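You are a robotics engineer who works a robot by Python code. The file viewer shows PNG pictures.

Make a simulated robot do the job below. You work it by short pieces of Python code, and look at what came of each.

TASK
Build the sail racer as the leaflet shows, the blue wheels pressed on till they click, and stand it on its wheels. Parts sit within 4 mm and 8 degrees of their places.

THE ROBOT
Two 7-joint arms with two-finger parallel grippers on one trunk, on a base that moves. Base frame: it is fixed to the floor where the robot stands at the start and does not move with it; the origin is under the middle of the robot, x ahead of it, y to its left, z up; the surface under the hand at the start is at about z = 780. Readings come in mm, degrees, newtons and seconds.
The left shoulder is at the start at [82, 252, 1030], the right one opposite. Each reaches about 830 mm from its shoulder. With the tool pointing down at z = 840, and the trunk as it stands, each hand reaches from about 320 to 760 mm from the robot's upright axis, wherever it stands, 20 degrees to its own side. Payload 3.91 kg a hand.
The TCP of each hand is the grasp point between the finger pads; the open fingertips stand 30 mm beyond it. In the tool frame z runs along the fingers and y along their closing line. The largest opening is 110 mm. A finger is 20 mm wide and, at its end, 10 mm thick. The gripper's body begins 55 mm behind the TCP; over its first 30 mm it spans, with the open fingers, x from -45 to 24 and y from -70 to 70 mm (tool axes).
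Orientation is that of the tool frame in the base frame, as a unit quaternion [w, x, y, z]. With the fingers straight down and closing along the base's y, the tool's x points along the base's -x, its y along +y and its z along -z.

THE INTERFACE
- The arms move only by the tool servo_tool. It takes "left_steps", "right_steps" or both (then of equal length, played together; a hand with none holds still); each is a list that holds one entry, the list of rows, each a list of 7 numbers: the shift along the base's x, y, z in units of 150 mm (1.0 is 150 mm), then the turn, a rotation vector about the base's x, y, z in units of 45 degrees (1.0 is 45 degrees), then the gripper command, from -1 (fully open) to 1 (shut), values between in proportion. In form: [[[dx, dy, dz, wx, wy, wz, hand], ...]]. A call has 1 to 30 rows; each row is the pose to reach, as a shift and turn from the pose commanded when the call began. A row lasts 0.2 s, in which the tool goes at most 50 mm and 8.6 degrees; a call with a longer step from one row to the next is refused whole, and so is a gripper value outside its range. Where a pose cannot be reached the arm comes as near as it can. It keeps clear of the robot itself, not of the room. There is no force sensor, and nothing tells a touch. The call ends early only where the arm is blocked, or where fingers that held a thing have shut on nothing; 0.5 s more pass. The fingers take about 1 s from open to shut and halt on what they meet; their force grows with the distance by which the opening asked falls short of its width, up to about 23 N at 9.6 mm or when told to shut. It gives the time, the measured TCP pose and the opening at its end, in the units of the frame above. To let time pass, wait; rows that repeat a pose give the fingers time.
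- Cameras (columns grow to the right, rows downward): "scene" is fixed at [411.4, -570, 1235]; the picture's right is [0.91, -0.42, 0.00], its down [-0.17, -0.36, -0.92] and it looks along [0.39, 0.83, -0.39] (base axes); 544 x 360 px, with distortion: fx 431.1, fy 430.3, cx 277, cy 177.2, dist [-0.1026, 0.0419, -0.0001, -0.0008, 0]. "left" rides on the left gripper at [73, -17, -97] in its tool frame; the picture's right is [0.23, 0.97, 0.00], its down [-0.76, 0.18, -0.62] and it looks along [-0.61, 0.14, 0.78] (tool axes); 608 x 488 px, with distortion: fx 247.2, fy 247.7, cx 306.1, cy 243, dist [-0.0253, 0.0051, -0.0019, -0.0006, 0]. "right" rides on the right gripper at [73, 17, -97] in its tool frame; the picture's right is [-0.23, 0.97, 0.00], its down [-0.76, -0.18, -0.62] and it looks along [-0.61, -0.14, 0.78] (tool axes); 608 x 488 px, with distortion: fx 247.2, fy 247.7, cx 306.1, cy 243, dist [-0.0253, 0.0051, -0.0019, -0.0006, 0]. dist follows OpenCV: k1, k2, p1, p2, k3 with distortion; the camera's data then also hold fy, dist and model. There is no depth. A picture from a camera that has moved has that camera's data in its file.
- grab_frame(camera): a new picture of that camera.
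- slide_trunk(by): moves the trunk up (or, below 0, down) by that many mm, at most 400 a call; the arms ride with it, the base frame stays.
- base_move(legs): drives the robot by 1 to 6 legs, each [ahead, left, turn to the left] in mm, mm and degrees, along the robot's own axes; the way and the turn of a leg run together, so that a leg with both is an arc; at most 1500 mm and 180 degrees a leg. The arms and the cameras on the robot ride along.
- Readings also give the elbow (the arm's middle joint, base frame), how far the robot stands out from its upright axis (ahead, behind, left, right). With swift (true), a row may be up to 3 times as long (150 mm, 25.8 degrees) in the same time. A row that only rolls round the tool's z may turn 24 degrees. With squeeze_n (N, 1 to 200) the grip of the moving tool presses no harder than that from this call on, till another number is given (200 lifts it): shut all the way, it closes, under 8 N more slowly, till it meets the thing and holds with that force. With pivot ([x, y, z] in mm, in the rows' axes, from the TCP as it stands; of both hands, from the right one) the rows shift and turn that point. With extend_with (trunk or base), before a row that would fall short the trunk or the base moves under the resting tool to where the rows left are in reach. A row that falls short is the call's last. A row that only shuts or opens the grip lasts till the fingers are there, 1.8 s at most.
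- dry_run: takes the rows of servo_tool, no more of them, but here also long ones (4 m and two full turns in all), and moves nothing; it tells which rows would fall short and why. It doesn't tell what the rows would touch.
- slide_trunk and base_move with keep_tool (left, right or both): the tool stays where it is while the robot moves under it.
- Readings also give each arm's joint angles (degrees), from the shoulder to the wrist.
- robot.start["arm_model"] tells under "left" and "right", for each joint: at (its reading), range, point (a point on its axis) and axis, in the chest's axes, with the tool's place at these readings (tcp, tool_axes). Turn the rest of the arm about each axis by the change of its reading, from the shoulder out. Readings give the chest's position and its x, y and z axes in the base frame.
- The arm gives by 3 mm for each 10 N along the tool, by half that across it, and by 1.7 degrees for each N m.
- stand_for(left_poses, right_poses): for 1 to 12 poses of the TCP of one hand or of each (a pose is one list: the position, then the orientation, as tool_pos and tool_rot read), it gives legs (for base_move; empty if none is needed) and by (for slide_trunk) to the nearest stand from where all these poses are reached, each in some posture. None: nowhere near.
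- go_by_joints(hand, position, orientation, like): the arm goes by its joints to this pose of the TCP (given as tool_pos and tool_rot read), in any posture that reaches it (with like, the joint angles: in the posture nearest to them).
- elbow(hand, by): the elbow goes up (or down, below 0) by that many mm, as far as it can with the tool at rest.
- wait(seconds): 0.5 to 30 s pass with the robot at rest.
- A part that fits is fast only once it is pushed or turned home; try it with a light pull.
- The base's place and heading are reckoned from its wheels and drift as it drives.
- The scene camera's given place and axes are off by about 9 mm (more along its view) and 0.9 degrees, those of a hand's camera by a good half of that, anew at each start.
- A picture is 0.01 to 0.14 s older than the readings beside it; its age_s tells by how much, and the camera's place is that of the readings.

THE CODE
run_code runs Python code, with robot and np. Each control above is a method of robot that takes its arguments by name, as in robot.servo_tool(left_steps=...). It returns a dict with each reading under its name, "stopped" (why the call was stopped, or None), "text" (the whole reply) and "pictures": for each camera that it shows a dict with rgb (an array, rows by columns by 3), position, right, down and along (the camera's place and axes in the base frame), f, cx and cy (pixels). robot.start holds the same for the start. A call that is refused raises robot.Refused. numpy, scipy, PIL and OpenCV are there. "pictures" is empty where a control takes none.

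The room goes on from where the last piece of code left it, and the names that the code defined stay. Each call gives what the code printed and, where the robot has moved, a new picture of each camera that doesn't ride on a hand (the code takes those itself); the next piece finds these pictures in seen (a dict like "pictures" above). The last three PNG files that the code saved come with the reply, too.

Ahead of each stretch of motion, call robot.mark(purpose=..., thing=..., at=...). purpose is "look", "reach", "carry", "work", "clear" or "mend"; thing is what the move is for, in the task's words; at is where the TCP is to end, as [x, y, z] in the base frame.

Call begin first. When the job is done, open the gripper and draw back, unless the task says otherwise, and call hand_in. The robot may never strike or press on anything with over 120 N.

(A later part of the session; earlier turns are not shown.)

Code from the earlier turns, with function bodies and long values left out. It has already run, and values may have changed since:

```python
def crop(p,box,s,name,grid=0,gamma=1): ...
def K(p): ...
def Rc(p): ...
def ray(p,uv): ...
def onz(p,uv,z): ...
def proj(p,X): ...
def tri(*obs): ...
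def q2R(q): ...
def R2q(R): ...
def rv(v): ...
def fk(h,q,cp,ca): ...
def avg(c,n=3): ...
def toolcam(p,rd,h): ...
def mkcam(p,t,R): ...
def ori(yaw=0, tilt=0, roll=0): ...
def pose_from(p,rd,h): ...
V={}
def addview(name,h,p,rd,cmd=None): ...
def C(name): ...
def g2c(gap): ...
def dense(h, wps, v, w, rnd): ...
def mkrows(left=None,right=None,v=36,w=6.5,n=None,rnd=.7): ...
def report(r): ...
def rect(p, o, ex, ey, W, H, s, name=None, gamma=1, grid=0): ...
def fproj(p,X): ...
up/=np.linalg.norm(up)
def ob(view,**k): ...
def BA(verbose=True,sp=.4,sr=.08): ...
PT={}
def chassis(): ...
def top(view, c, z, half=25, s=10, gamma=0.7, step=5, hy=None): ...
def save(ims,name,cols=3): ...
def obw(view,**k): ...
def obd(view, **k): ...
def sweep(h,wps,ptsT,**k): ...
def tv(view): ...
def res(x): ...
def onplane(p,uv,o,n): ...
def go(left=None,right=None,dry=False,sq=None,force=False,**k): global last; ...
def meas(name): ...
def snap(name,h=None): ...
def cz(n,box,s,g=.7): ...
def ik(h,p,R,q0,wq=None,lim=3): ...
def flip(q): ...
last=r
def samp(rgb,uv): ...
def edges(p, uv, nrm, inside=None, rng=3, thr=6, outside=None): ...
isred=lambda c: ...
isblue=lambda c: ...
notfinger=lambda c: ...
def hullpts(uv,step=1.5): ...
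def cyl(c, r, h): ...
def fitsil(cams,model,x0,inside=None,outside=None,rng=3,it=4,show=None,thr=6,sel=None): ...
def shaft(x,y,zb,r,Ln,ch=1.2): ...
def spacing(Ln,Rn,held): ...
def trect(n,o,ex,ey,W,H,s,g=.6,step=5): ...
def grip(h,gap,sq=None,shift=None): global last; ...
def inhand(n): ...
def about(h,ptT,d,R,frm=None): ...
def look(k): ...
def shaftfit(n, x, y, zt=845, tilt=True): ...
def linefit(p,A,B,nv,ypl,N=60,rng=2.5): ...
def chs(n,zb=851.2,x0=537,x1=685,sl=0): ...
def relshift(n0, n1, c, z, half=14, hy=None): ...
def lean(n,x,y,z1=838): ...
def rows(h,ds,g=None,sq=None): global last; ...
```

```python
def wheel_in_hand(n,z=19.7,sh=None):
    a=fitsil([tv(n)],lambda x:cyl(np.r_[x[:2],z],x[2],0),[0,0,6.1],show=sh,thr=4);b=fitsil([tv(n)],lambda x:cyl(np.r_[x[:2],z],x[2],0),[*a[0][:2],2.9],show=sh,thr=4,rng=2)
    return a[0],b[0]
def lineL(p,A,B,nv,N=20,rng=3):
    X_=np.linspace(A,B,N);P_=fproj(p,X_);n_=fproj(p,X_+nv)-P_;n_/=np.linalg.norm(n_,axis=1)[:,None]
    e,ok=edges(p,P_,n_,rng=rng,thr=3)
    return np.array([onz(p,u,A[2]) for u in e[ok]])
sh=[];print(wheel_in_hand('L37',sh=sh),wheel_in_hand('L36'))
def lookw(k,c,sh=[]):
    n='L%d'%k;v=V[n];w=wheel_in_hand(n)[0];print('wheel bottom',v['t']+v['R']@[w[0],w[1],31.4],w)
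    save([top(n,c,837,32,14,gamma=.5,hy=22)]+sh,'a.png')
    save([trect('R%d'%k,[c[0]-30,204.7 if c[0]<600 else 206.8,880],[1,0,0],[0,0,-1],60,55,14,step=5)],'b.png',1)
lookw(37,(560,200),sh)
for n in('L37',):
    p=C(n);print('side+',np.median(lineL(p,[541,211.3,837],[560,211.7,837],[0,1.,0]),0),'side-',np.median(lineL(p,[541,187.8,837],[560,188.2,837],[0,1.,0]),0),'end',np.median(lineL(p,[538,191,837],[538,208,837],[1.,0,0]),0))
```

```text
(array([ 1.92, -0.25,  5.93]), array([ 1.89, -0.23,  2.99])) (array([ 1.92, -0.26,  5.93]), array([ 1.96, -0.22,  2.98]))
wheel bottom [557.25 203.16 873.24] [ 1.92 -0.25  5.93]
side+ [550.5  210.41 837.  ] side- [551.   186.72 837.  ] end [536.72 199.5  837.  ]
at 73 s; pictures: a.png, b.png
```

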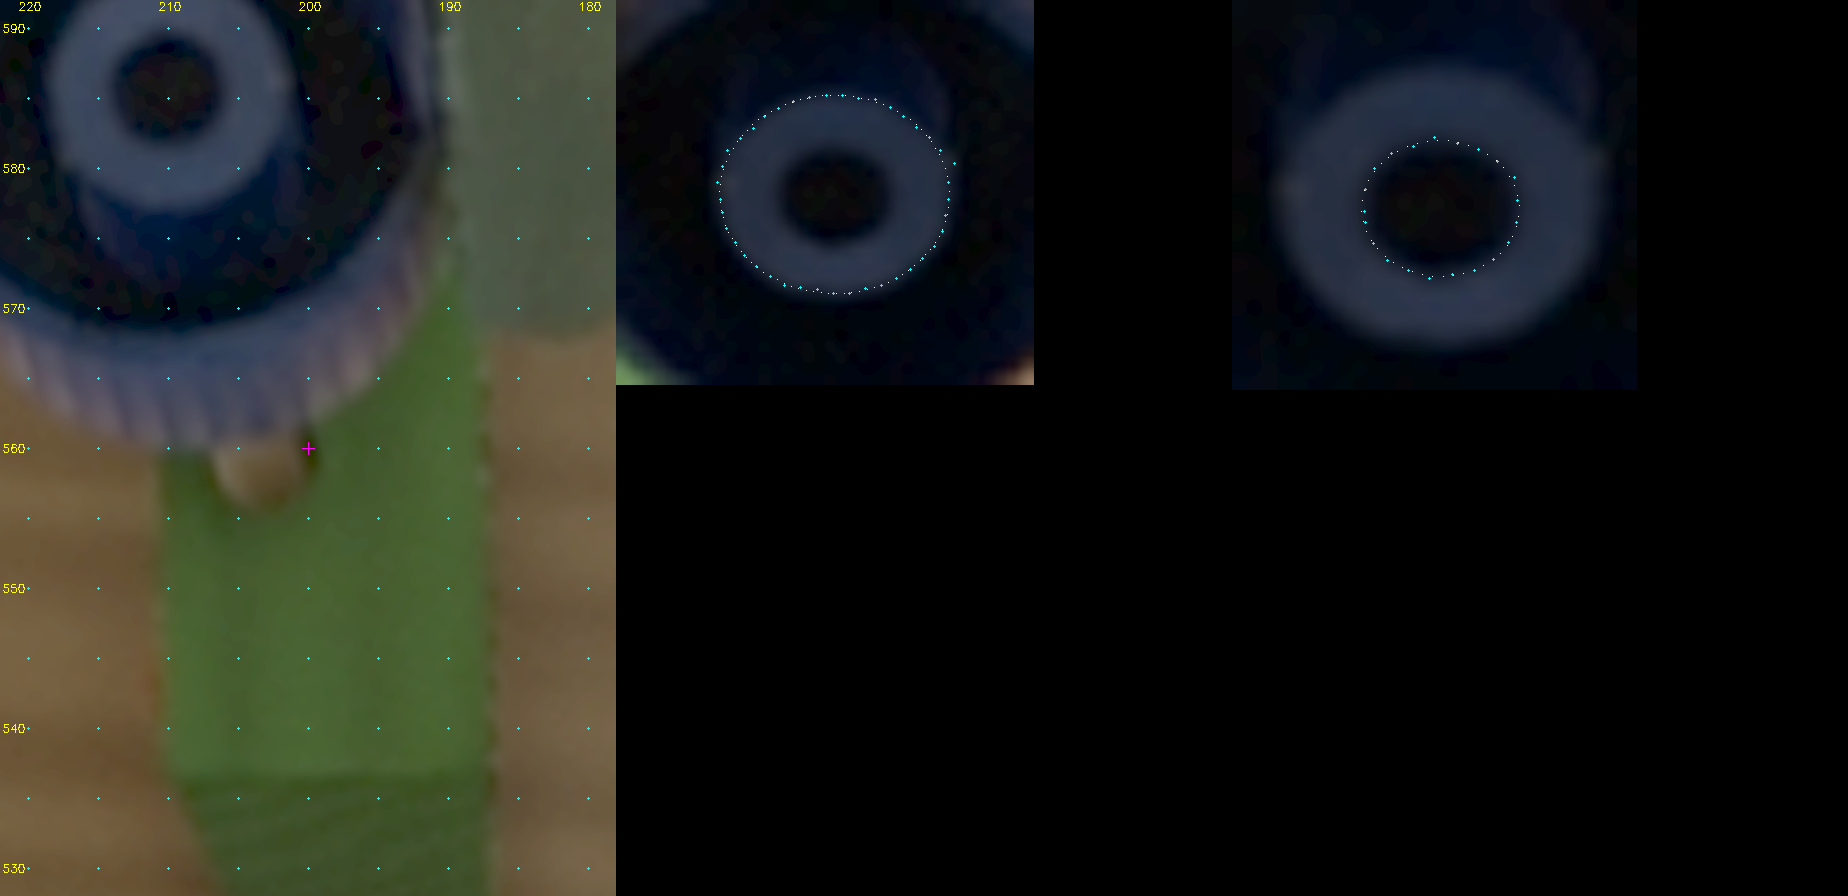

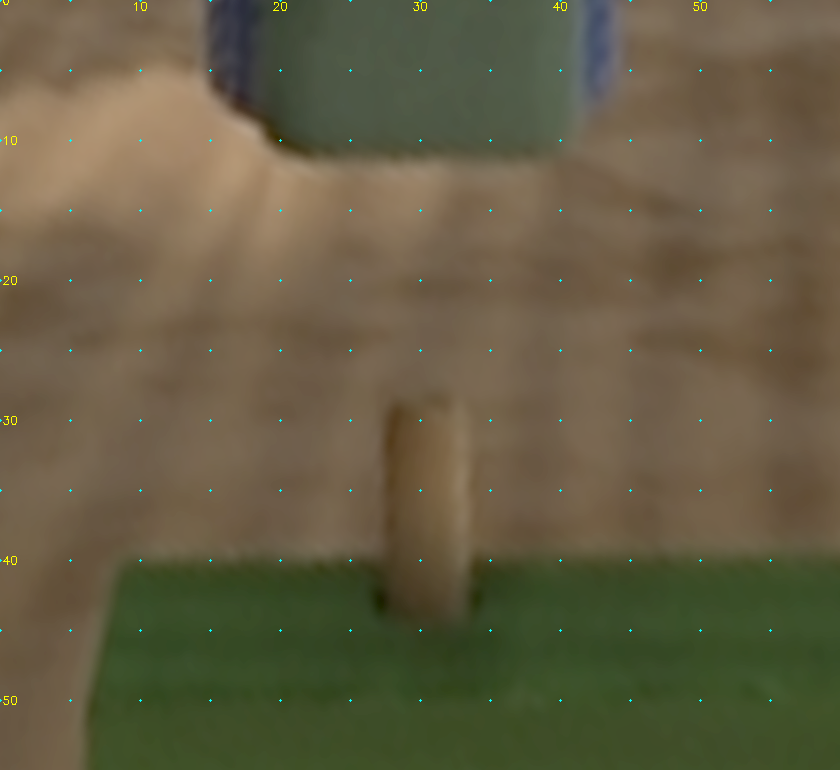

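```python
def wheelR(n,xc,y,zb):
    p=C(n);a=np.median(linefit(p,[xc-14.7,y,zb+2],[xc-14.7,y,zb+10],[-1.,0,0],y,10,3)[:,0]);b=np.median(linefit(p,[xc+14.7,y,zb+2],[xc+14.7,y,zb+10],[1.,0,0],y,10,3)[:,0]);return round((a+b)/2,2),round(b-a,2)
def axleR(n,xc,y,z0=838,z1=843):
    p=C(n);a=np.median(linefit(p,[xc-3,y,z0],[xc-3,y,z1],[-1.,0,0],y,10,2.5)[:,0]);b=np.median(linefit(p,[xc+3,y,z0],[xc+3,y,z1],[1.,0,0],y,10,2.5)[:,0]);return round((a+b)/2,2),round(b-a,2)
def frontL(n):
    p=C(n);a=np.median(lineL(p,[539,210.5,837],[547,210.7,837],[0,1.,0],rng=4),0);b=np.median(lineL(p,[539,186.9,837],[547,187.1,837],[0,1.,0],rng=4),0);e=np.median(lineL(p,[537,191,837],[537,208,837],[1.,0,0]),0)
    print('axle by chassis',e[0]+22,a[1]+.35-7.15,b[1]+.35+16.55)
go(left=[([560.8,203.9,884.6],None)],v=10)
snap('L38');snap('R38');lookw(38,(560,200));frontL('L38');print(wheelR('R38',560.5,204.7,853.3),axleR('R37',560.5,204.7,838,848),wheelR('R37',559.3,204.7,873.3))
```

```text
left cmd [560.8 203.9 884.6] d [ 0.5  0.  -0.3] dR [-0.1  0.1 -0.1] gap 29.3 q [146.6, 36.2, -103.3, 133.6, 103.5, -78.0, 95.4] elb [555.6, 508.4, 1132.8]
right cmd [632.  36. 930.] d [ 1.2 -0.8 -0.4] dR [-0.1  0.2  0. ] gap 65.9 q [95.8, 54.2, -75.3, 122.2, 158.8, -24.6, 3.3] elb [479.4, -423.5, 932.7]
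chest [268.2, 83.9, 1041.4] stopped None
L38 meas-cmd [0.6 0.2 1.2] [-0.09  0.09 -0.14]
R38 meas-cmd [ 0.4 -0.2  0.2] [-0.05  0.13  0.06]
wheel bottom [559.48 203.76 854.43] [ 1.91 -0.25  5.92]
axle by chassis 559.0607299475906 203.6179538123459 203.9010762515335
(np.float64(561.1), np.float64(29.67)) (np.float64(560.43), np.float64(6.2)) (np.float64(559.16), np.float64(28.75))
at 74 s; pictures: scene, a.png, b.png
```

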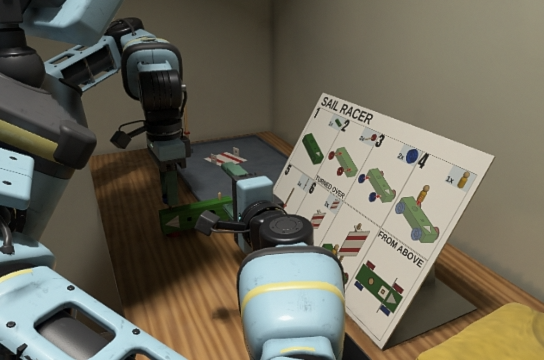

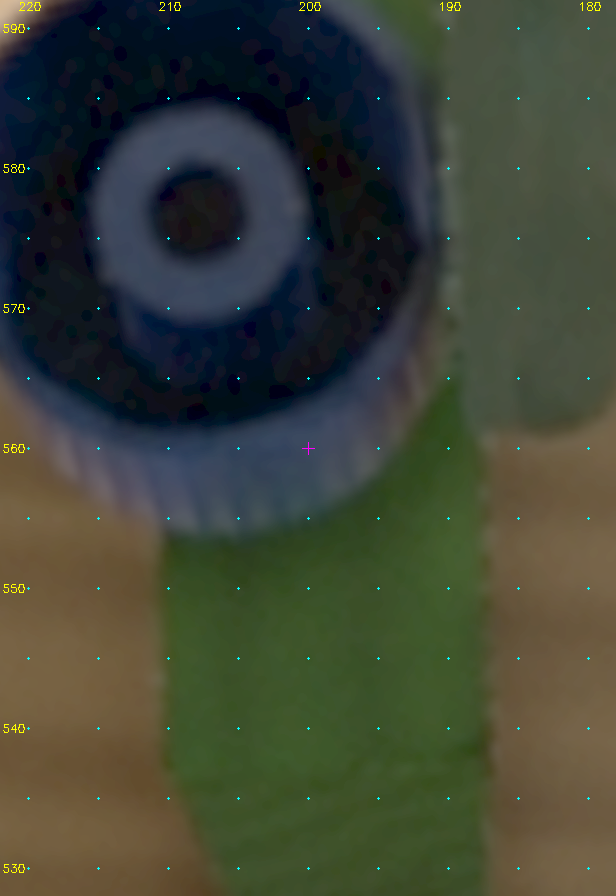

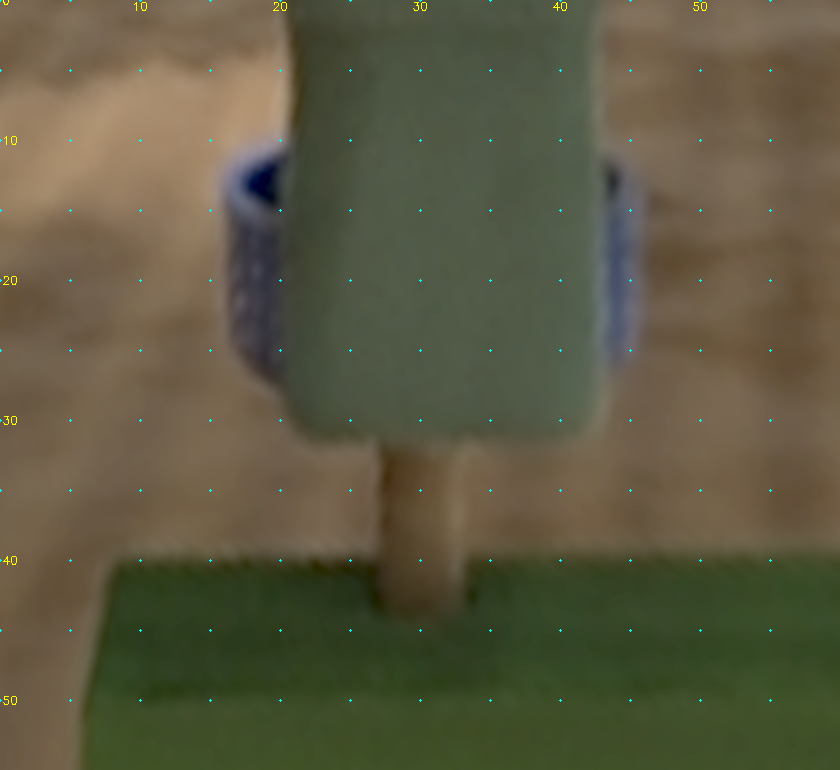

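```python
robot.mark(purpose='work',thing='first blue wheel',at=[560.2,203.9,870])
rows('left',[[-.6,0,-2],[-.6,0,-7]])
snap('L39');snap('R39');lookw(39,(560,200));frontL('L39');print(wheelR('R39',560.5,204.7,849))
```

```text
left cmd [560.2 203.9 877.6] d [-1.1  0.1 -0.9] dR [-0.1  0.1 -0.1] gap 29.3 q [145.7, 36.0, -104.0, 134.0, 102.1, -77.4, 96.1] elb [556.3, 508.3, 1132.1]
right cmd [632.  36. 930.] d [ 1.2 -0.8 -0.5] dR [-0.1  0.2  0.1] gap 65.9 q [95.8, 54.2, -75.3, 122.2, 158.8, -24.6, 3.3] elb [479.4, -423.5, 932.7]
chest [268.2, 83.9, 1041.4] stopped None
L39 meas-cmd [-0.1  0.  -0.2] [-0.05  0.09 -0.15]
R39 meas-cmd [ 0.4 -0.2  0.1] [-0.05  0.16  0.09]
wheel bottom [558.16 203.59 846.02] [ 1.92 -0.24  5.93]
axle by chassis 559.2056116751855 203.62187042039858 203.94422656404348
(np.float64(559.55), np.float64(29.52))
at 75 s; pictures: scene, a.png, b.png
```

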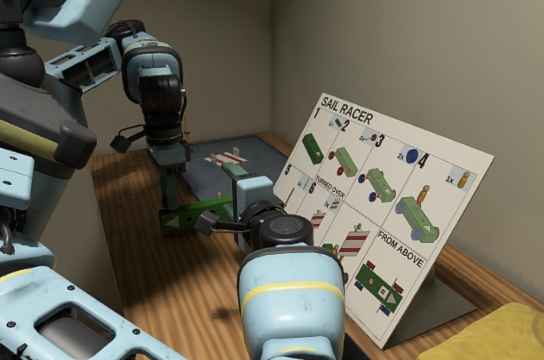

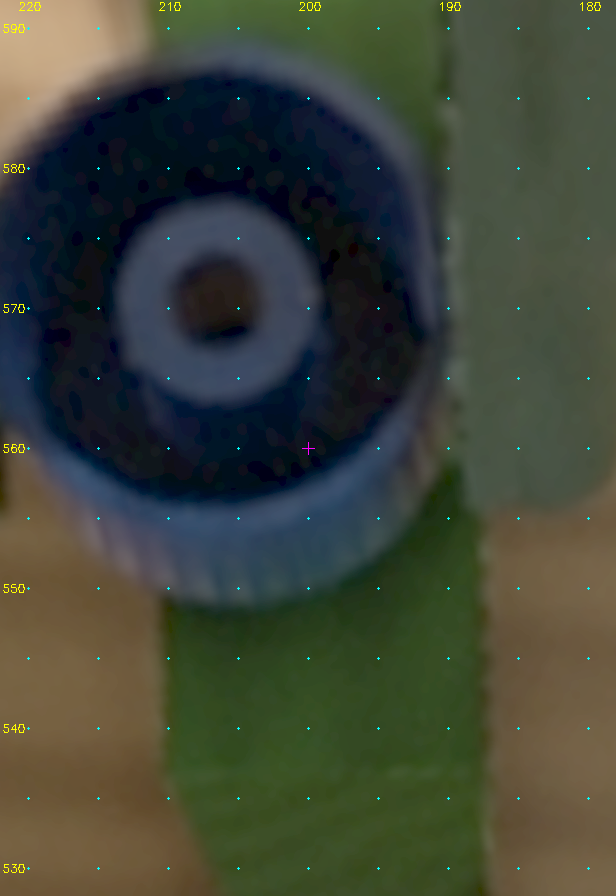

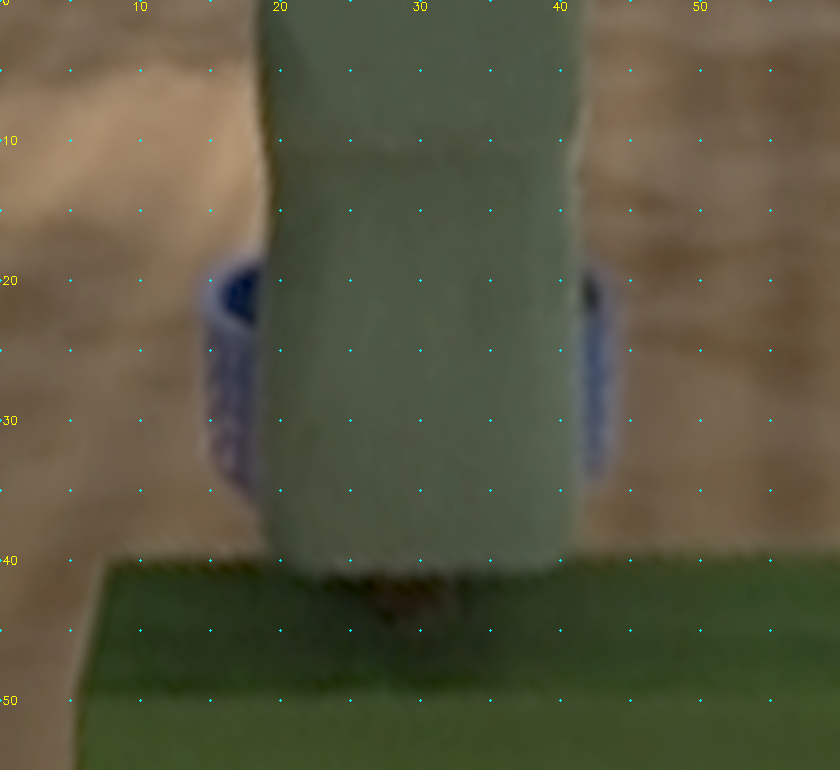

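```python
rows('left',[[.2,0,-3],[.3,0,-6],[.3,0,-9],[.3,0,-11.5],[.3,0,-13.5]])
snap('L40');snap('R40');lookw(40,(560,200));print(V['L40']['t'])
```

```text
left cmd [560.5 203.9 864.1] d [-0.7 -0.8  7. ] dR [ 0.  -0.1 -0.1] gap 29.4 q [144.8, 35.8, -104.5, 134.1, 100.7, -77.1, 96.4] elb [557.7, 507.7, 1126.7]
right cmd [632.  36. 930.] d [ 0.5 -1.1 -1. ] dR [-0.1  0.2  0. ] gap 65.9 q [95.7, 54.2, -75.3, 122.1, 158.8, -24.6, 3.3] elb [479.4, -423.5, 932.7]
chest [268.1, 83.3, 1040.7] stopped None
L40 meas-cmd [ 0.3 -0.8  6.9] [-0.01 -0.1  -0.21]
R40 meas-cmd [ 0.9 -0.2 -0.4] [-0.09  0.19 -0.01]
wheel bottom [559.39 202.88 839.59] [ 1.42 -0.14  5.97]
[560.75 203.06 871.  ]
at 76 s; pictures: scene, a.png, b.png
```

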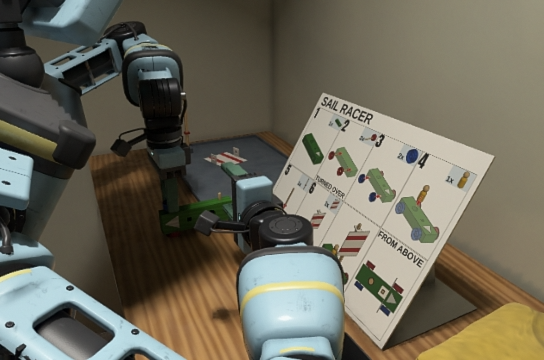

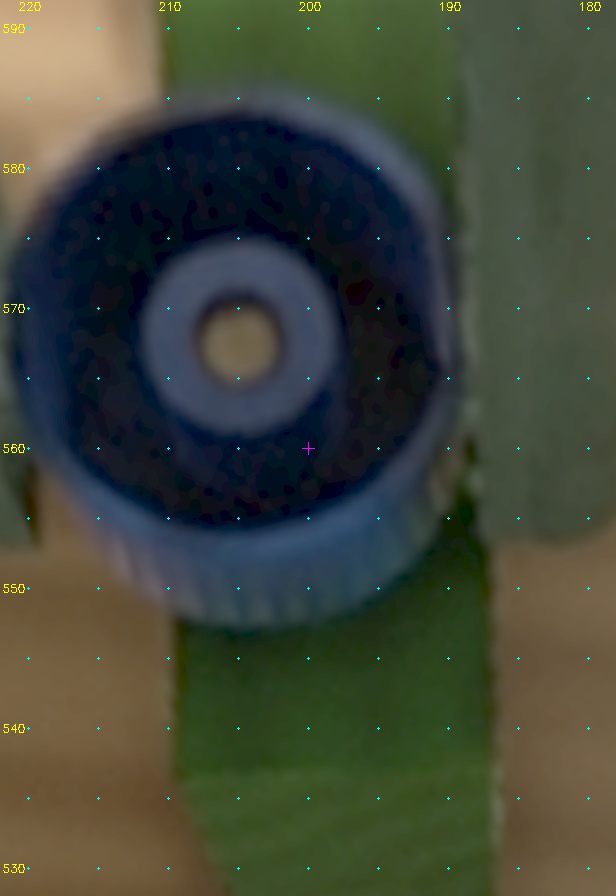

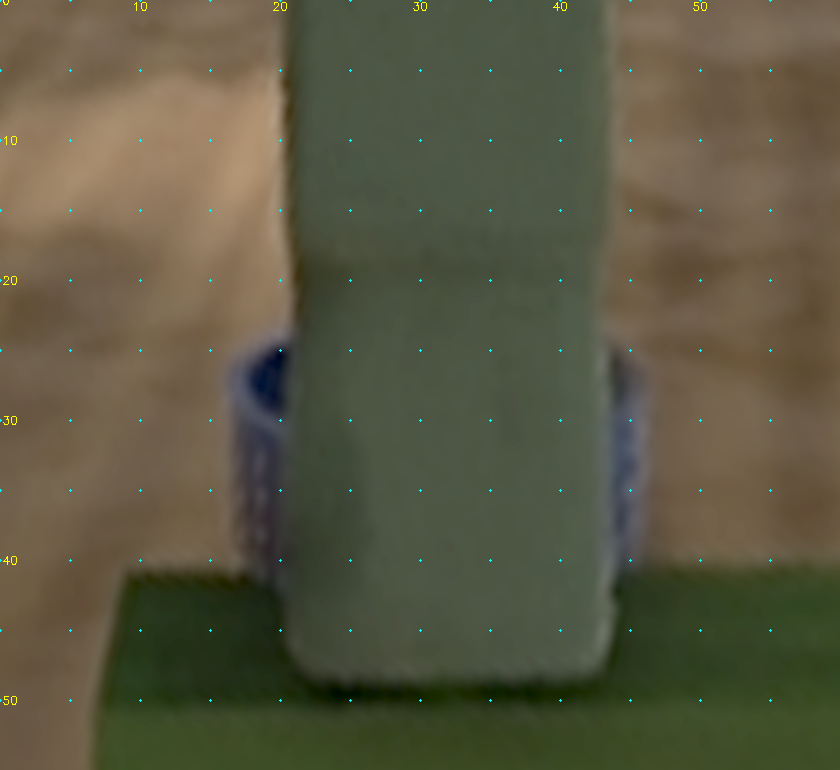

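```python
rows('left',[[0,0,4],[0,0,7.5],[0,0,11]])
snap('L41');snap('R41');lookw(41,(560,200));print(V['L41']['t'])
save([trect(n,[525,189.2,870],[1,0,0],[0,0,-1],175,95,6) for n in('R40','R41')],'b.png',1)
save([cz(n,(270,175,340,245),8,.6) for n in('L40','L41')],'a.png')
```

```text
left cmd [560.5 203.9 875.1] d [-1.4 -0.5 -0.8] dR [-0.   0.2 -0.1] gap 29.3 q [145.1, 36.0, -103.9, 133.9, 101.7, -77.5, 96.2] elb [556.5, 508.2, 1126.2]
right cmd [632.  36. 930.] d [ 0.6 -0.7  0.6] dR [-0.1  0.2  0. ] gap 65.9 q [95.8, 54.2, -75.3, 122.2, 158.8, -24.6, 3.3] elb [479.4, -423.5, 932.7]
chest [267.8, 83.7, 1041.5] stopped None
L41 meas-cmd [-0.1 -0.4 -0.2] [ 0.    0.2  -0.14]
R41 meas-cmd [ 0.9 -0.2  0.5] [-0.08  0.17  0.01]
wheel bottom [559.01 203.37 843.49] [ 1.32 -0.14  5.98]
[560.43 203.54 874.88]
at 77 s; pictures: scene, b.png, a.png
```

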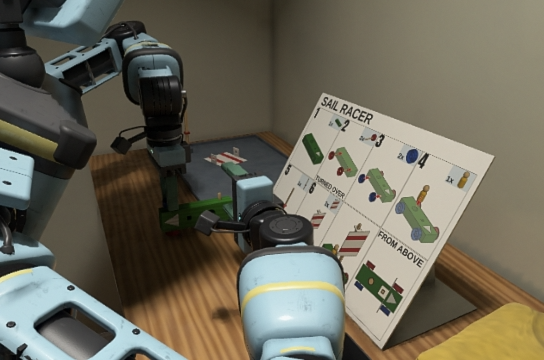

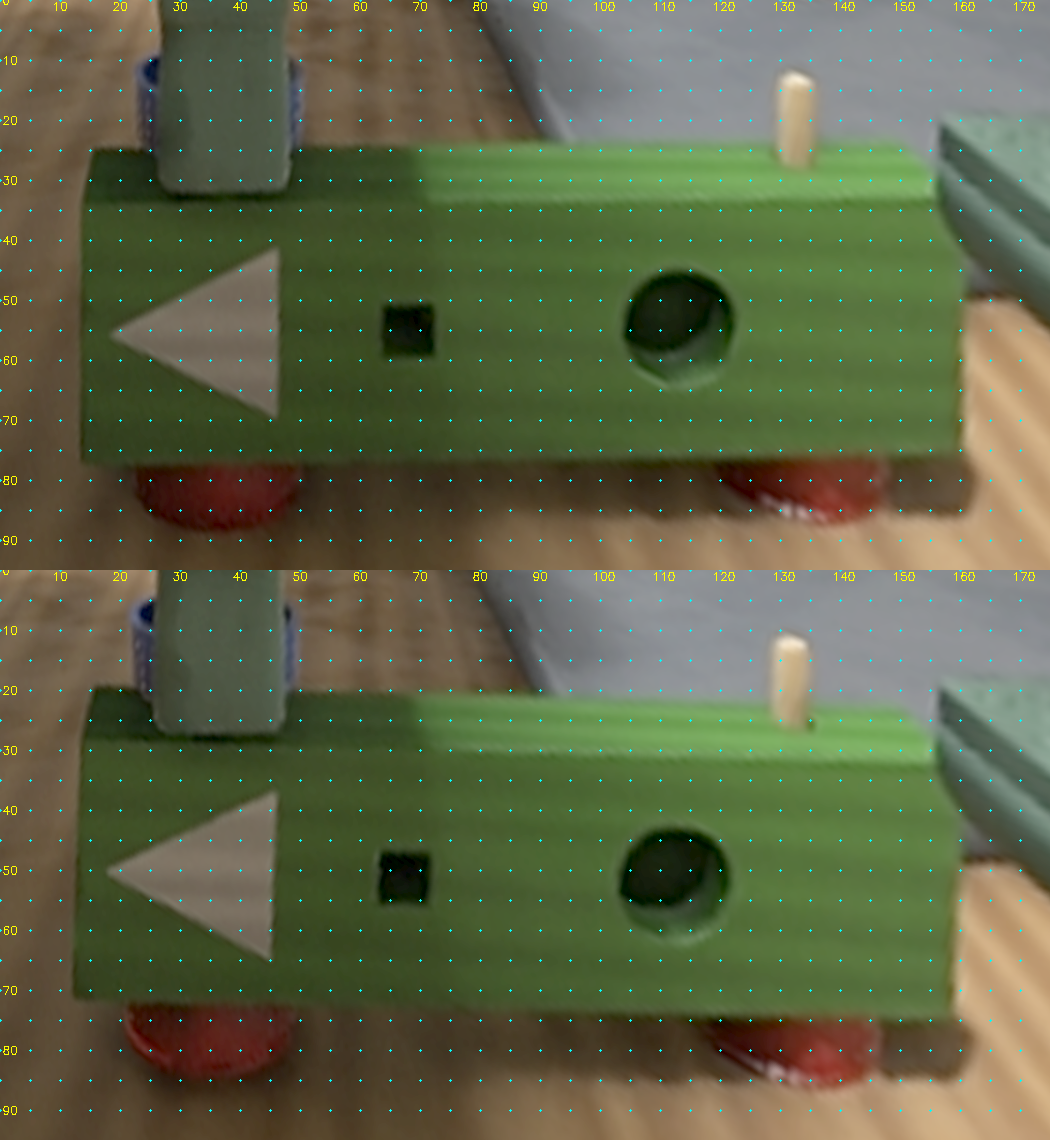

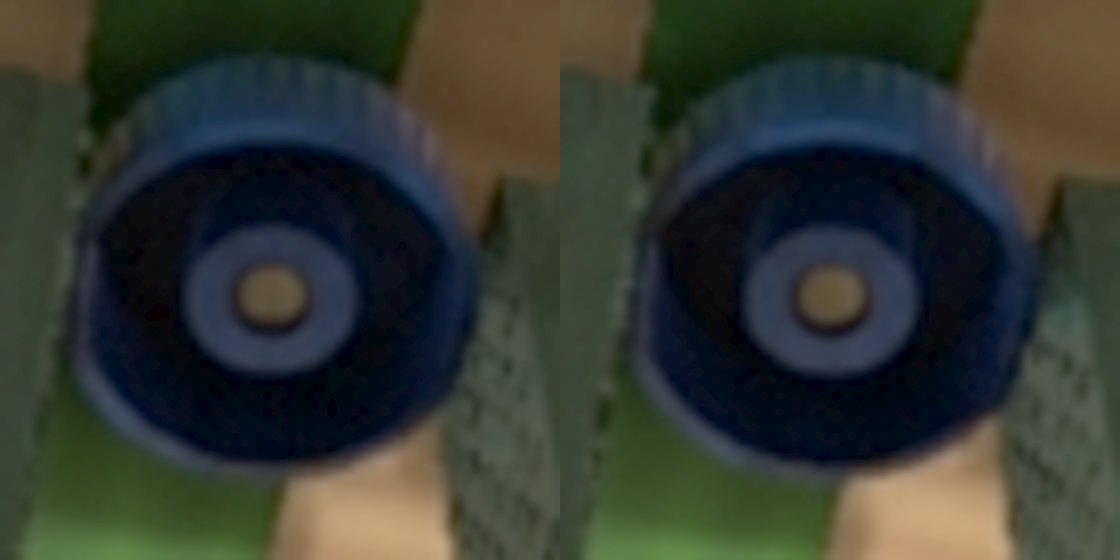

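```python
rows('left',[[0,0,-2],[0,0,-4.2]])
robot.mark(purpose='clear',thing='first blue wheel',at=[560.5,204,900])
grip('left',44)
snap('L42')
robot.mark(purpose='reach',thing='second blue wheel',at=[822,314.5,815])
go(left=[([560.5,204,903],None),([690,262,905],None),([815,312,875],None),([822,314.5,842],None,None,20)])
snap('L43');snap('R43')
save([trect('R43',[525,189.2,870],[1,0,0],[0,0,-1],175,95,8)],'b.png',1);crop(C('L43'),(0,0,608,340),2,'left.png',50,.7)
save([top('L43',PT['b2'],795.5,20,16)],'a.png')
print(fitsil([C('L43')],lambda x:cyl(np.r_[x[:2],796],x[2],0),[822,314.3,6],thr=4))
```

```text
left cmd [560.5 203.9 870.9] d [ 0.  -0.4  0.9] dR [-0.   0.1 -0.1] gap 29.3 q [144.8, 35.9, -104.2, 134.0, 101.0, -77.3, 96.3] elb [557.2, 507.2, 1125.1]
right cmd [632.  36. 930.] d [ 0.6 -0.7  0.5] dR [-0.1  0.2  0. ] gap 65.9 q [95.8, 54.2, -75.3, 122.2, 158.8, -24.6, 3.3] elb [479.4, -423.5, 932.7]
chest [267.8, 83.7, 1041.5] stopped None
left cmd [560.5 203.9 870.9] d [-0.1 -0.4  0.9] dR [-0.   0.1 -0.1] gap 44.2 q [144.8, 35.9, -104.2, 134.0, 101.0, -77.3, 96.3] elb [557.2, 507.2, 1125.1]
right cmd [632.  36. 930.] d [ 0.6 -0.7  0.5] dR [-0.1  0.2  0. ] gap 65.9 q [95.8, 54.2, -75.3, 122.2, 158.8, -24.6, 3.3] elb [479.4, -423.5, 932.7]
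chest [267.8, 83.7, 1041.6] stopped None
L42 meas-cmd [ 0.7 -0.6  1.3] [-0.    0.07 -0.17]
left cmd [822.  314.5 842. ] d [-1.1 -0.2  0.2] dR [-0.   0.1 -0.2] gap 44.2 q [134.8, 33.7, -107.3, 77.5, 101.3, -81.1, 43.1] elb [575.7, 495.6, 1076.6]
right cmd [632.  36. 930.] d [ 0.6 -0.7  0.5] dR [-0.1  0.2  0. ] gap 65.9 q [95.8, 54.2, -75.3, 122.2, 158.8, -24.6, 3.3] elb [479.4, -423.5, 932.7]
chest [267.8, 83.7, 1041.5] stopped None
L43 meas-cmd [ 0.  -0.2  1. ] [ 0.    0.13 -0.21]
R43 meas-cmd [ 0.9 -0.2  0.5] [-0.08  0.17  0.01]
(array([821.15, 314.96,   5.99]), [37], np.float64(0.1))
at 81 s; pictures: scene, b.png, left.png, a.png
```

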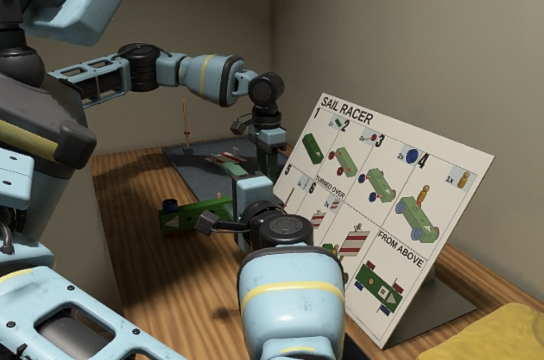

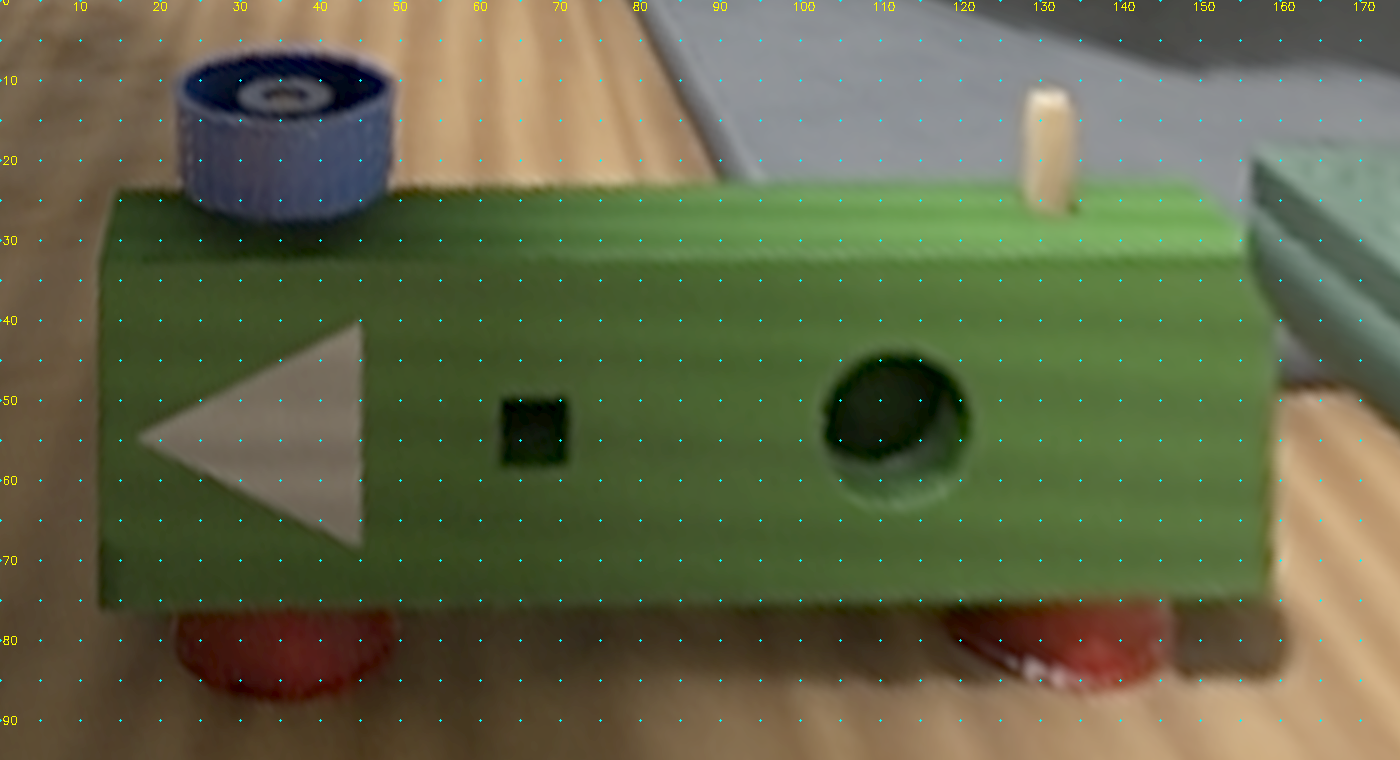

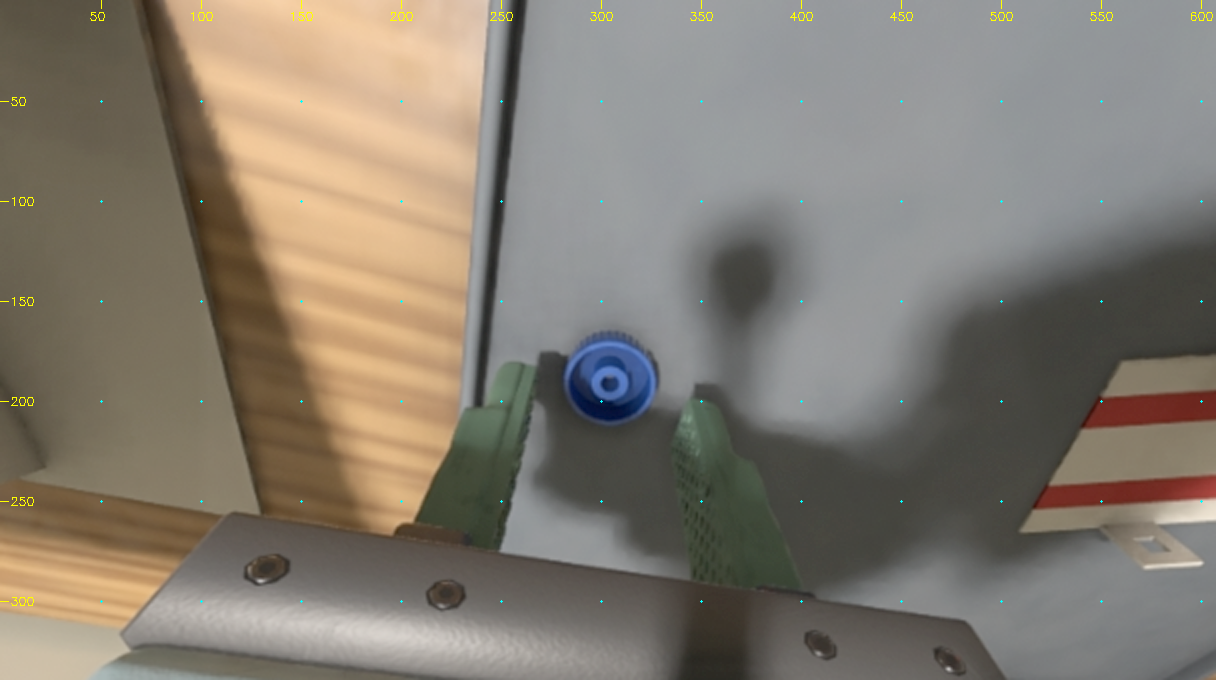

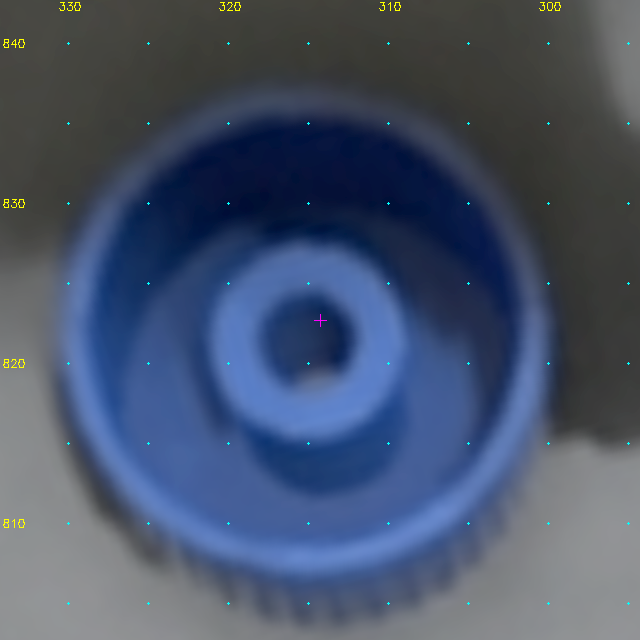

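```python
go(left=[([820.9,315.1,815.7],None,38)],v=14)
snap('L44')
grip('left',0,sq=200)
snap('L45')
assert 26<last['left_finger_gap']<32
robot.mark(purpose='carry',thing='second blue wheel',at=[662,206,872])
go(left=[([817,313,865],None),([700,240,905],None),([661.5,206.2,905],None)])
snap('L46');snap('R46')
lookw(46,(655,203))
def rearL(n):
    p=C(n);a=np.median(lineL(p,[632,212.6,837],[648,213,837],[0,1.,0],rng=4),0);b=np.median(lineL(p,[632,189,837],[648,189.4,837],[0,1.,0],rng=4),0)
    print('sides',a,b)
rearL('L46');print(axleR('R46',662,206.8,838,848),wheelR('R46',662,206.8,873.3))
```

```text
left cmd [820.9 315.1 815.7] d [ 1.6 -1.4  0.6] dR [-0.1 -0.1 -0. ] gap 38.5 q [132.1, 33.8, -107.5, 77.7, 99.4, -78.7, 43.6] elb [575.5, 498.1, 1061.5]
right cmd [632.  36. 930.] d [ 0.5 -0.7  0.5] dR [-0.1  0.2  0. ] gap 65.9 q [95.8, 54.2, -75.3, 122.2, 158.8, -24.6, 3.3] elb [479.4, -423.5, 932.7]
chest [267.7, 83.7, 1041.5] stopped None
L44 meas-cmd [ 1.5 -0.7  0.7] [-0.04 -0.02 -0.07]
left cmd [820.9 315.1 815.7] d [ 1.7 -1.4  0.5] dR [-0.1 -0.1 -0. ] gap 29.1 q [132.1, 33.8, -107.5, 77.7, 99.4, -78.7, 43.6] elb [575.5, 498.1, 1061.5]
right cmd [632.  36. 930.] d [ 0.6 -0.7  0.5] dR [-0.1  0.2  0. ] gap 65.9 q [95.8, 54.2, -75.3, 122.2, 158.8, -24.6, 3.3] elb [479.4, -423.5, 932.7]
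chest [267.8, 83.7, 1041.5] stopped None
L45 meas-cmd [ 1.5 -0.7  0.7] [-0.03 -0.02 -0.07]
left cmd [661.5 206.2 905. ] d [ 0.8  0.8 -0.1] dR [-0.1 -0.1 -0. ] gap 29.0 q [144.8, 34.2, -102.9, 113.3, 105.4, -82.5, 77.9] elb [560.4, 494.5, 1128.3]
right cmd [632.  36. 930.] d [ 0.6 -0.7  0.4] dR [-0.1  0.2  0.1] gap 65.9 q [95.7, 54.2, -75.3, 122.1, 158.8, -24.6, 3.2] elb [479.4, -423.5, 932.7]
chest [267.7, 83.7, 1041.9] stopped None
L46 meas-cmd [1.  0.6 0.2] [-0.06  0.01 -0.06]
R46 meas-cmd [ 1.  -0.3  0.1] [-0.08  0.2   0.01]
wheel bottom [662.08 206.57 873.83] [ 0.43 -0.24  5.96]
sides [640.   213.32 837.  ] [640.   189.65 837.  ]
Traceback (most recent call last):
  File "code62", line 14, in <module>
    rearL('L46');print(axleR('R46',662,206.8,838,848),wheelR('R46',662,206.8,873.3))
                                                      ~~~~~~^^^^^^^^^^^^^^^^^^^^^^^
  File "code57", line 3, in wheelR
    p=C(n);a=np.median(linefit(p,[xc-14.7,y,zb+2],[xc-14.7,y,zb+10],[-1.,0,0],y,10,3)[:,0]);b=np.median(linefit(p,[xc+14.7,y,zb+2],[xc+14.7,y,zb+10],[1.,0,0],y,10,3)[:,0]);return round((a+b)/2,2),round(b-a,2)
                                                                                                        ~~~~~~~~~~~~~~~~~~~~~~~~~~~~~~~~~~~~~~~~~~~~~~~~~~~~~~~~~~~~~^^^^^
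IndexError: too many indices for array: array is 1-dimensional, but 2 were indexed
at 86 s; pictures: scene, a.png, b.png
```

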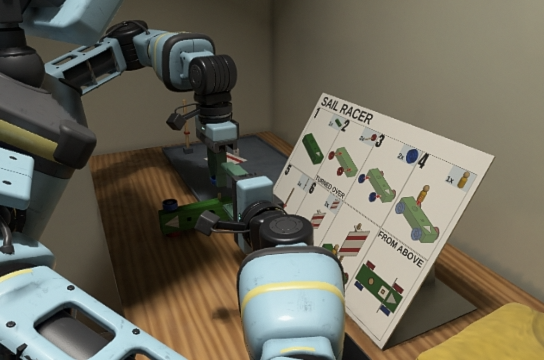

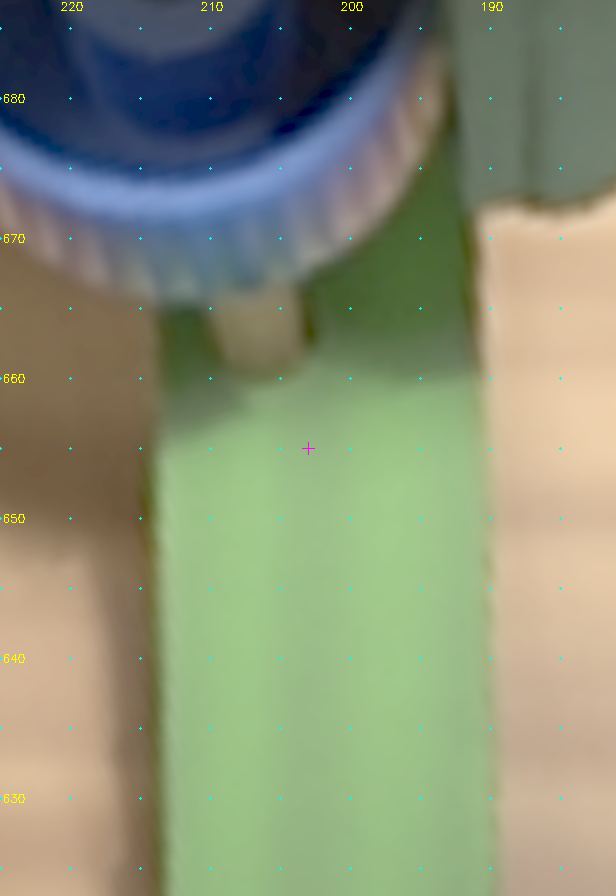

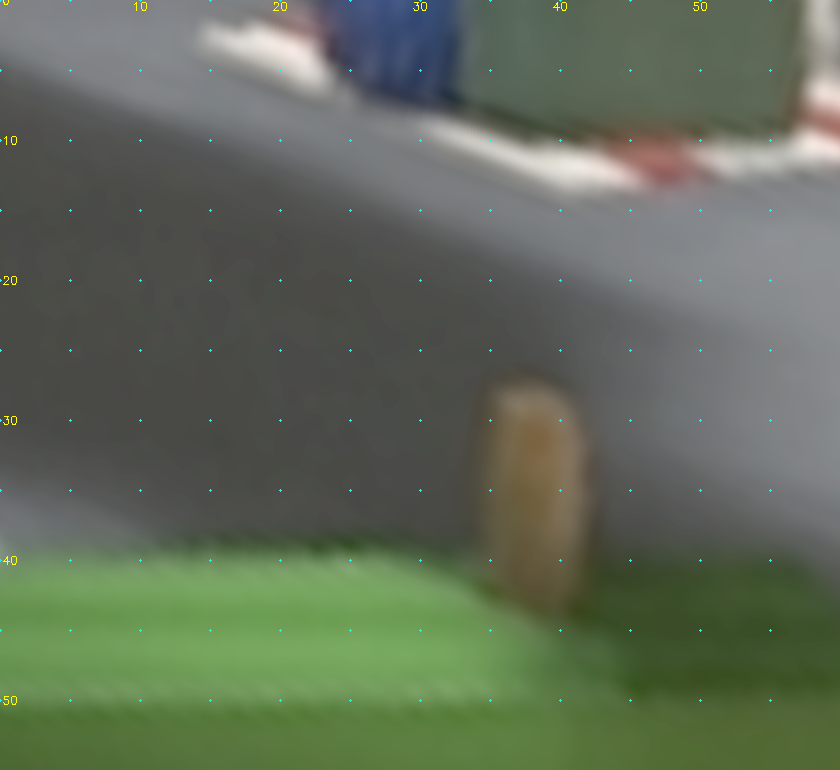

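```python
go(left=[([661.8,206.3,884.2],None)],v=10)
snap('L47');snap('R47');lookw(47,(655,203));rearL('L47')
```

```text
left cmd [661.8 206.3 884.2] d [-0.7  0.3 -0.7] dR [-0.1 -0.1 -0. ] gap 29.0 q [142.8, 34.2, -104.0, 114.1, 102.8, -80.9, 78.6] elb [564.4, 495.6, 1117.5]
right cmd [632.  36. 930.] d [ 0.6 -0.7  0.5] dR [-0.1  0.2  0. ] gap 65.9 q [95.7, 54.2, -75.3, 122.1, 158.8, -24.6, 3.3] elb [479.4, -423.5, 932.7]
chest [267.7, 83.7, 1041.8] stopped None
L47 meas-cmd [0.3 0.6 0.1] [-0.03 -0.04 -0.1 ]
R47 meas-cmd [ 1.  -0.3  0.2] [-0.09  0.21 -0.02]
wheel bottom [661.66 206.69 852.94] [ 0.43 -0.23  5.96]
sides [640.   212.82 837.  ] [640.  189.3 837. ]
at 87 s; pictures: scene, a.png, b.png
```

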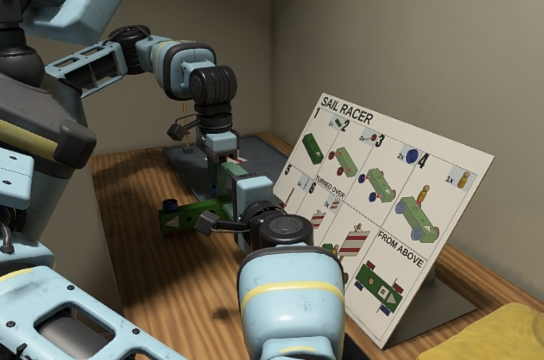

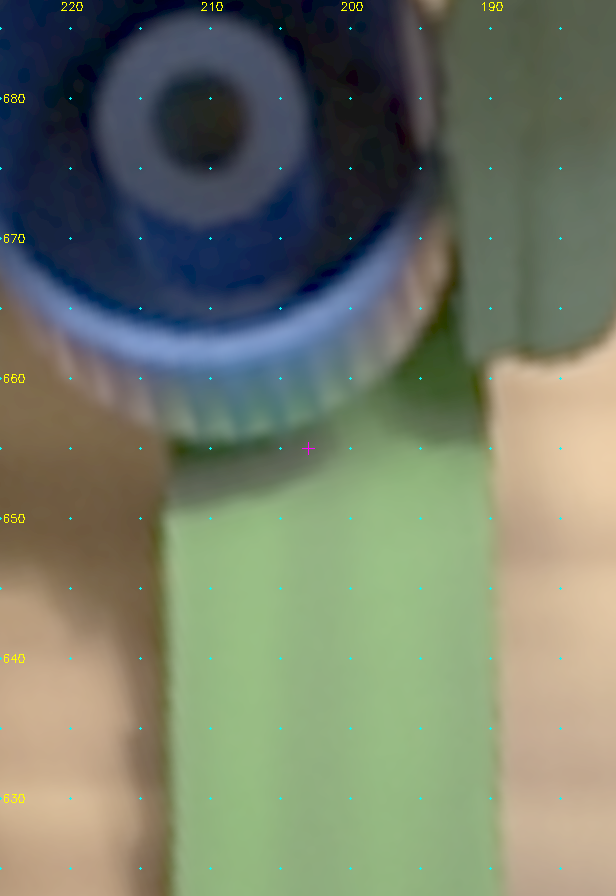

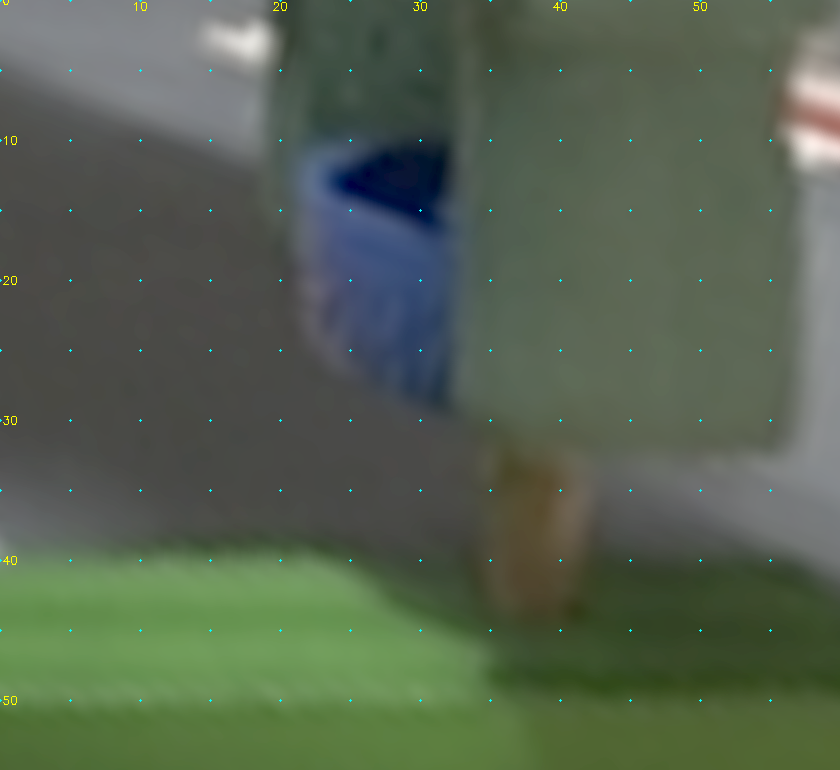

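```python
robot.mark(purpose='work',thing='second blue wheel',at=[662.5,205.8,871])
rows('left',[[.7,-.5,-1],[.7,-.5,-6.5]])
snap('L48');snap('R48');w=wheel_in_hand('L48')[0];print(w,V['L48']['t'])
if V['L48']['t'][2]<879.6 and abs(w[0]-.43)<.4:
    rows('left',[[0,0,-3],[0,0,-6],[0,0,-9],[0,0,-11.5],[0,0,-13.6]])
    snap('L49');snap('R49');print(V['L49']['t'])
    save([cz(n,(270,175,340,245),7,.6) for n in('L48','L49','L40')],'a.png')
else: lookw(48,(655,203))
```

```text
left cmd [662.5 205.8 877.7] d [-0.2  1.5 -1.3] dR [-0.1 -0.  -0. ] gap 29.0 q [142.0, 34.0, -104.3, 114.0, 102.1, -80.4, 78.7] elb [568.1, 496.2, 1112.2]
right cmd [632.  36. 930.] d [ 0.6 -0.7  0.5] dR [-0.1  0.2  0. ] gap 65.9 q [95.7, 54.2, -75.3, 122.1, 158.8, -24.6, 3.3] elb [479.4, -423.5, 932.7]
chest [267.7, 83.7, 1041.9] stopped None
L48 meas-cmd [ 0.2  1.1 -0.3] [-0.08  0.08 -0.09]
R48 meas-cmd [ 1.  -0.3  0.2] [-0.09  0.21 -0.02]
[ 0.44 -0.24  5.97] [662.74 206.87 877.36]
left cmd [662.5 205.8 864.1] d [-0.1 -0.9  7.9] dR [ 0.1 -0.3 -0.1] gap 29.1 q [142.4, 33.4, -105.9, 113.8, 101.7, -79.1, 78.8] elb [568.1, 494.5, 1113.8]
right cmd [632.  36. 930.] d [ 0.2 -1.2 -0.1] dR [-0.1  0.2  0. ] gap 65.9 q [95.7, 54.2, -75.3, 122.1, 158.8, -24.7, 3.2] elb [479.4, -423.5, 932.7]
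chest [267.0, 83.4, 1040.6] stopped None
L49 meas-cmd [ 1.1 -0.9  8.4] [ 0.18 -0.21 -0.1 ]
R49 meas-cmd [ 0.6 -0.5 -0.2] [-0.07  0.17  0.05]
[663.56 204.86 872.45]
at 89 s; pictures: scene, a.png
```

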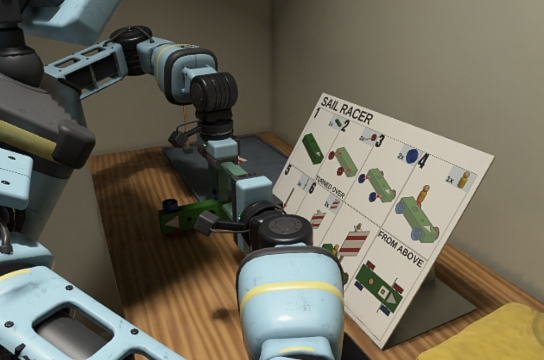

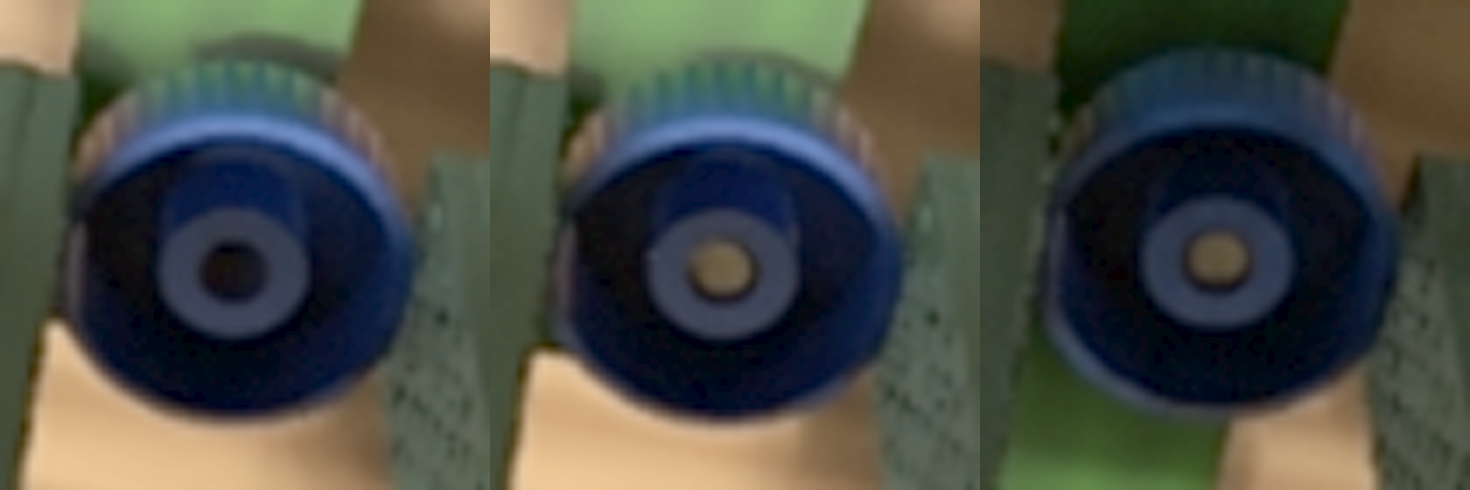

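```python
rows('left',[[0,0,4.5],[0,0,8.5],[0,0,12.3]])
snap('L50');snap('R50');print(V['L50']['t'])
save([trect(n,[525,189.2,870],[1,0,0],[0,0,-1],175,95,6) for n in('R49','R50')],'b.png',1)
save([cz(n,(270,175,340,245),8,.6) for n in('L49','L50')],'a.png')
rect(C('R2'),np.array([748,190,778])+up*110+[0,-315,0],[0,-1,0],-up,70,75,10,'c.png')
```

```text
left cmd [662.5 205.8 876.4] d [-2.1 -1.2 -0.5] dR [-0.   0.1 -0.1] gap 29.0 q [142.7, 33.6, -105.4, 114.2, 102.2, -79.4, 79.0] elb [567.4, 491.7, 1116.2]
right cmd [632.  36. 930.] d [0.7 0.1 0.4] dR [-0.1  0.2  0. ] gap 65.9 q [95.8, 54.2, -75.3, 122.1, 158.8, -24.6, 3.3] elb [479.4, -423.5, 932.7]
chest [268.1, 83.4, 1040.7] stopped None
L50 meas-cmd [-1.2 -1.1 -0.5] [ 0.01  0.05 -0.17]
R50 meas-cmd [ 0.7 -0.2  0.3] [-0.11  0.17 -0.02]
[661.33 204.7  875.86]
at 90 s; pictures: scene, b.png, a.png, c.png
```

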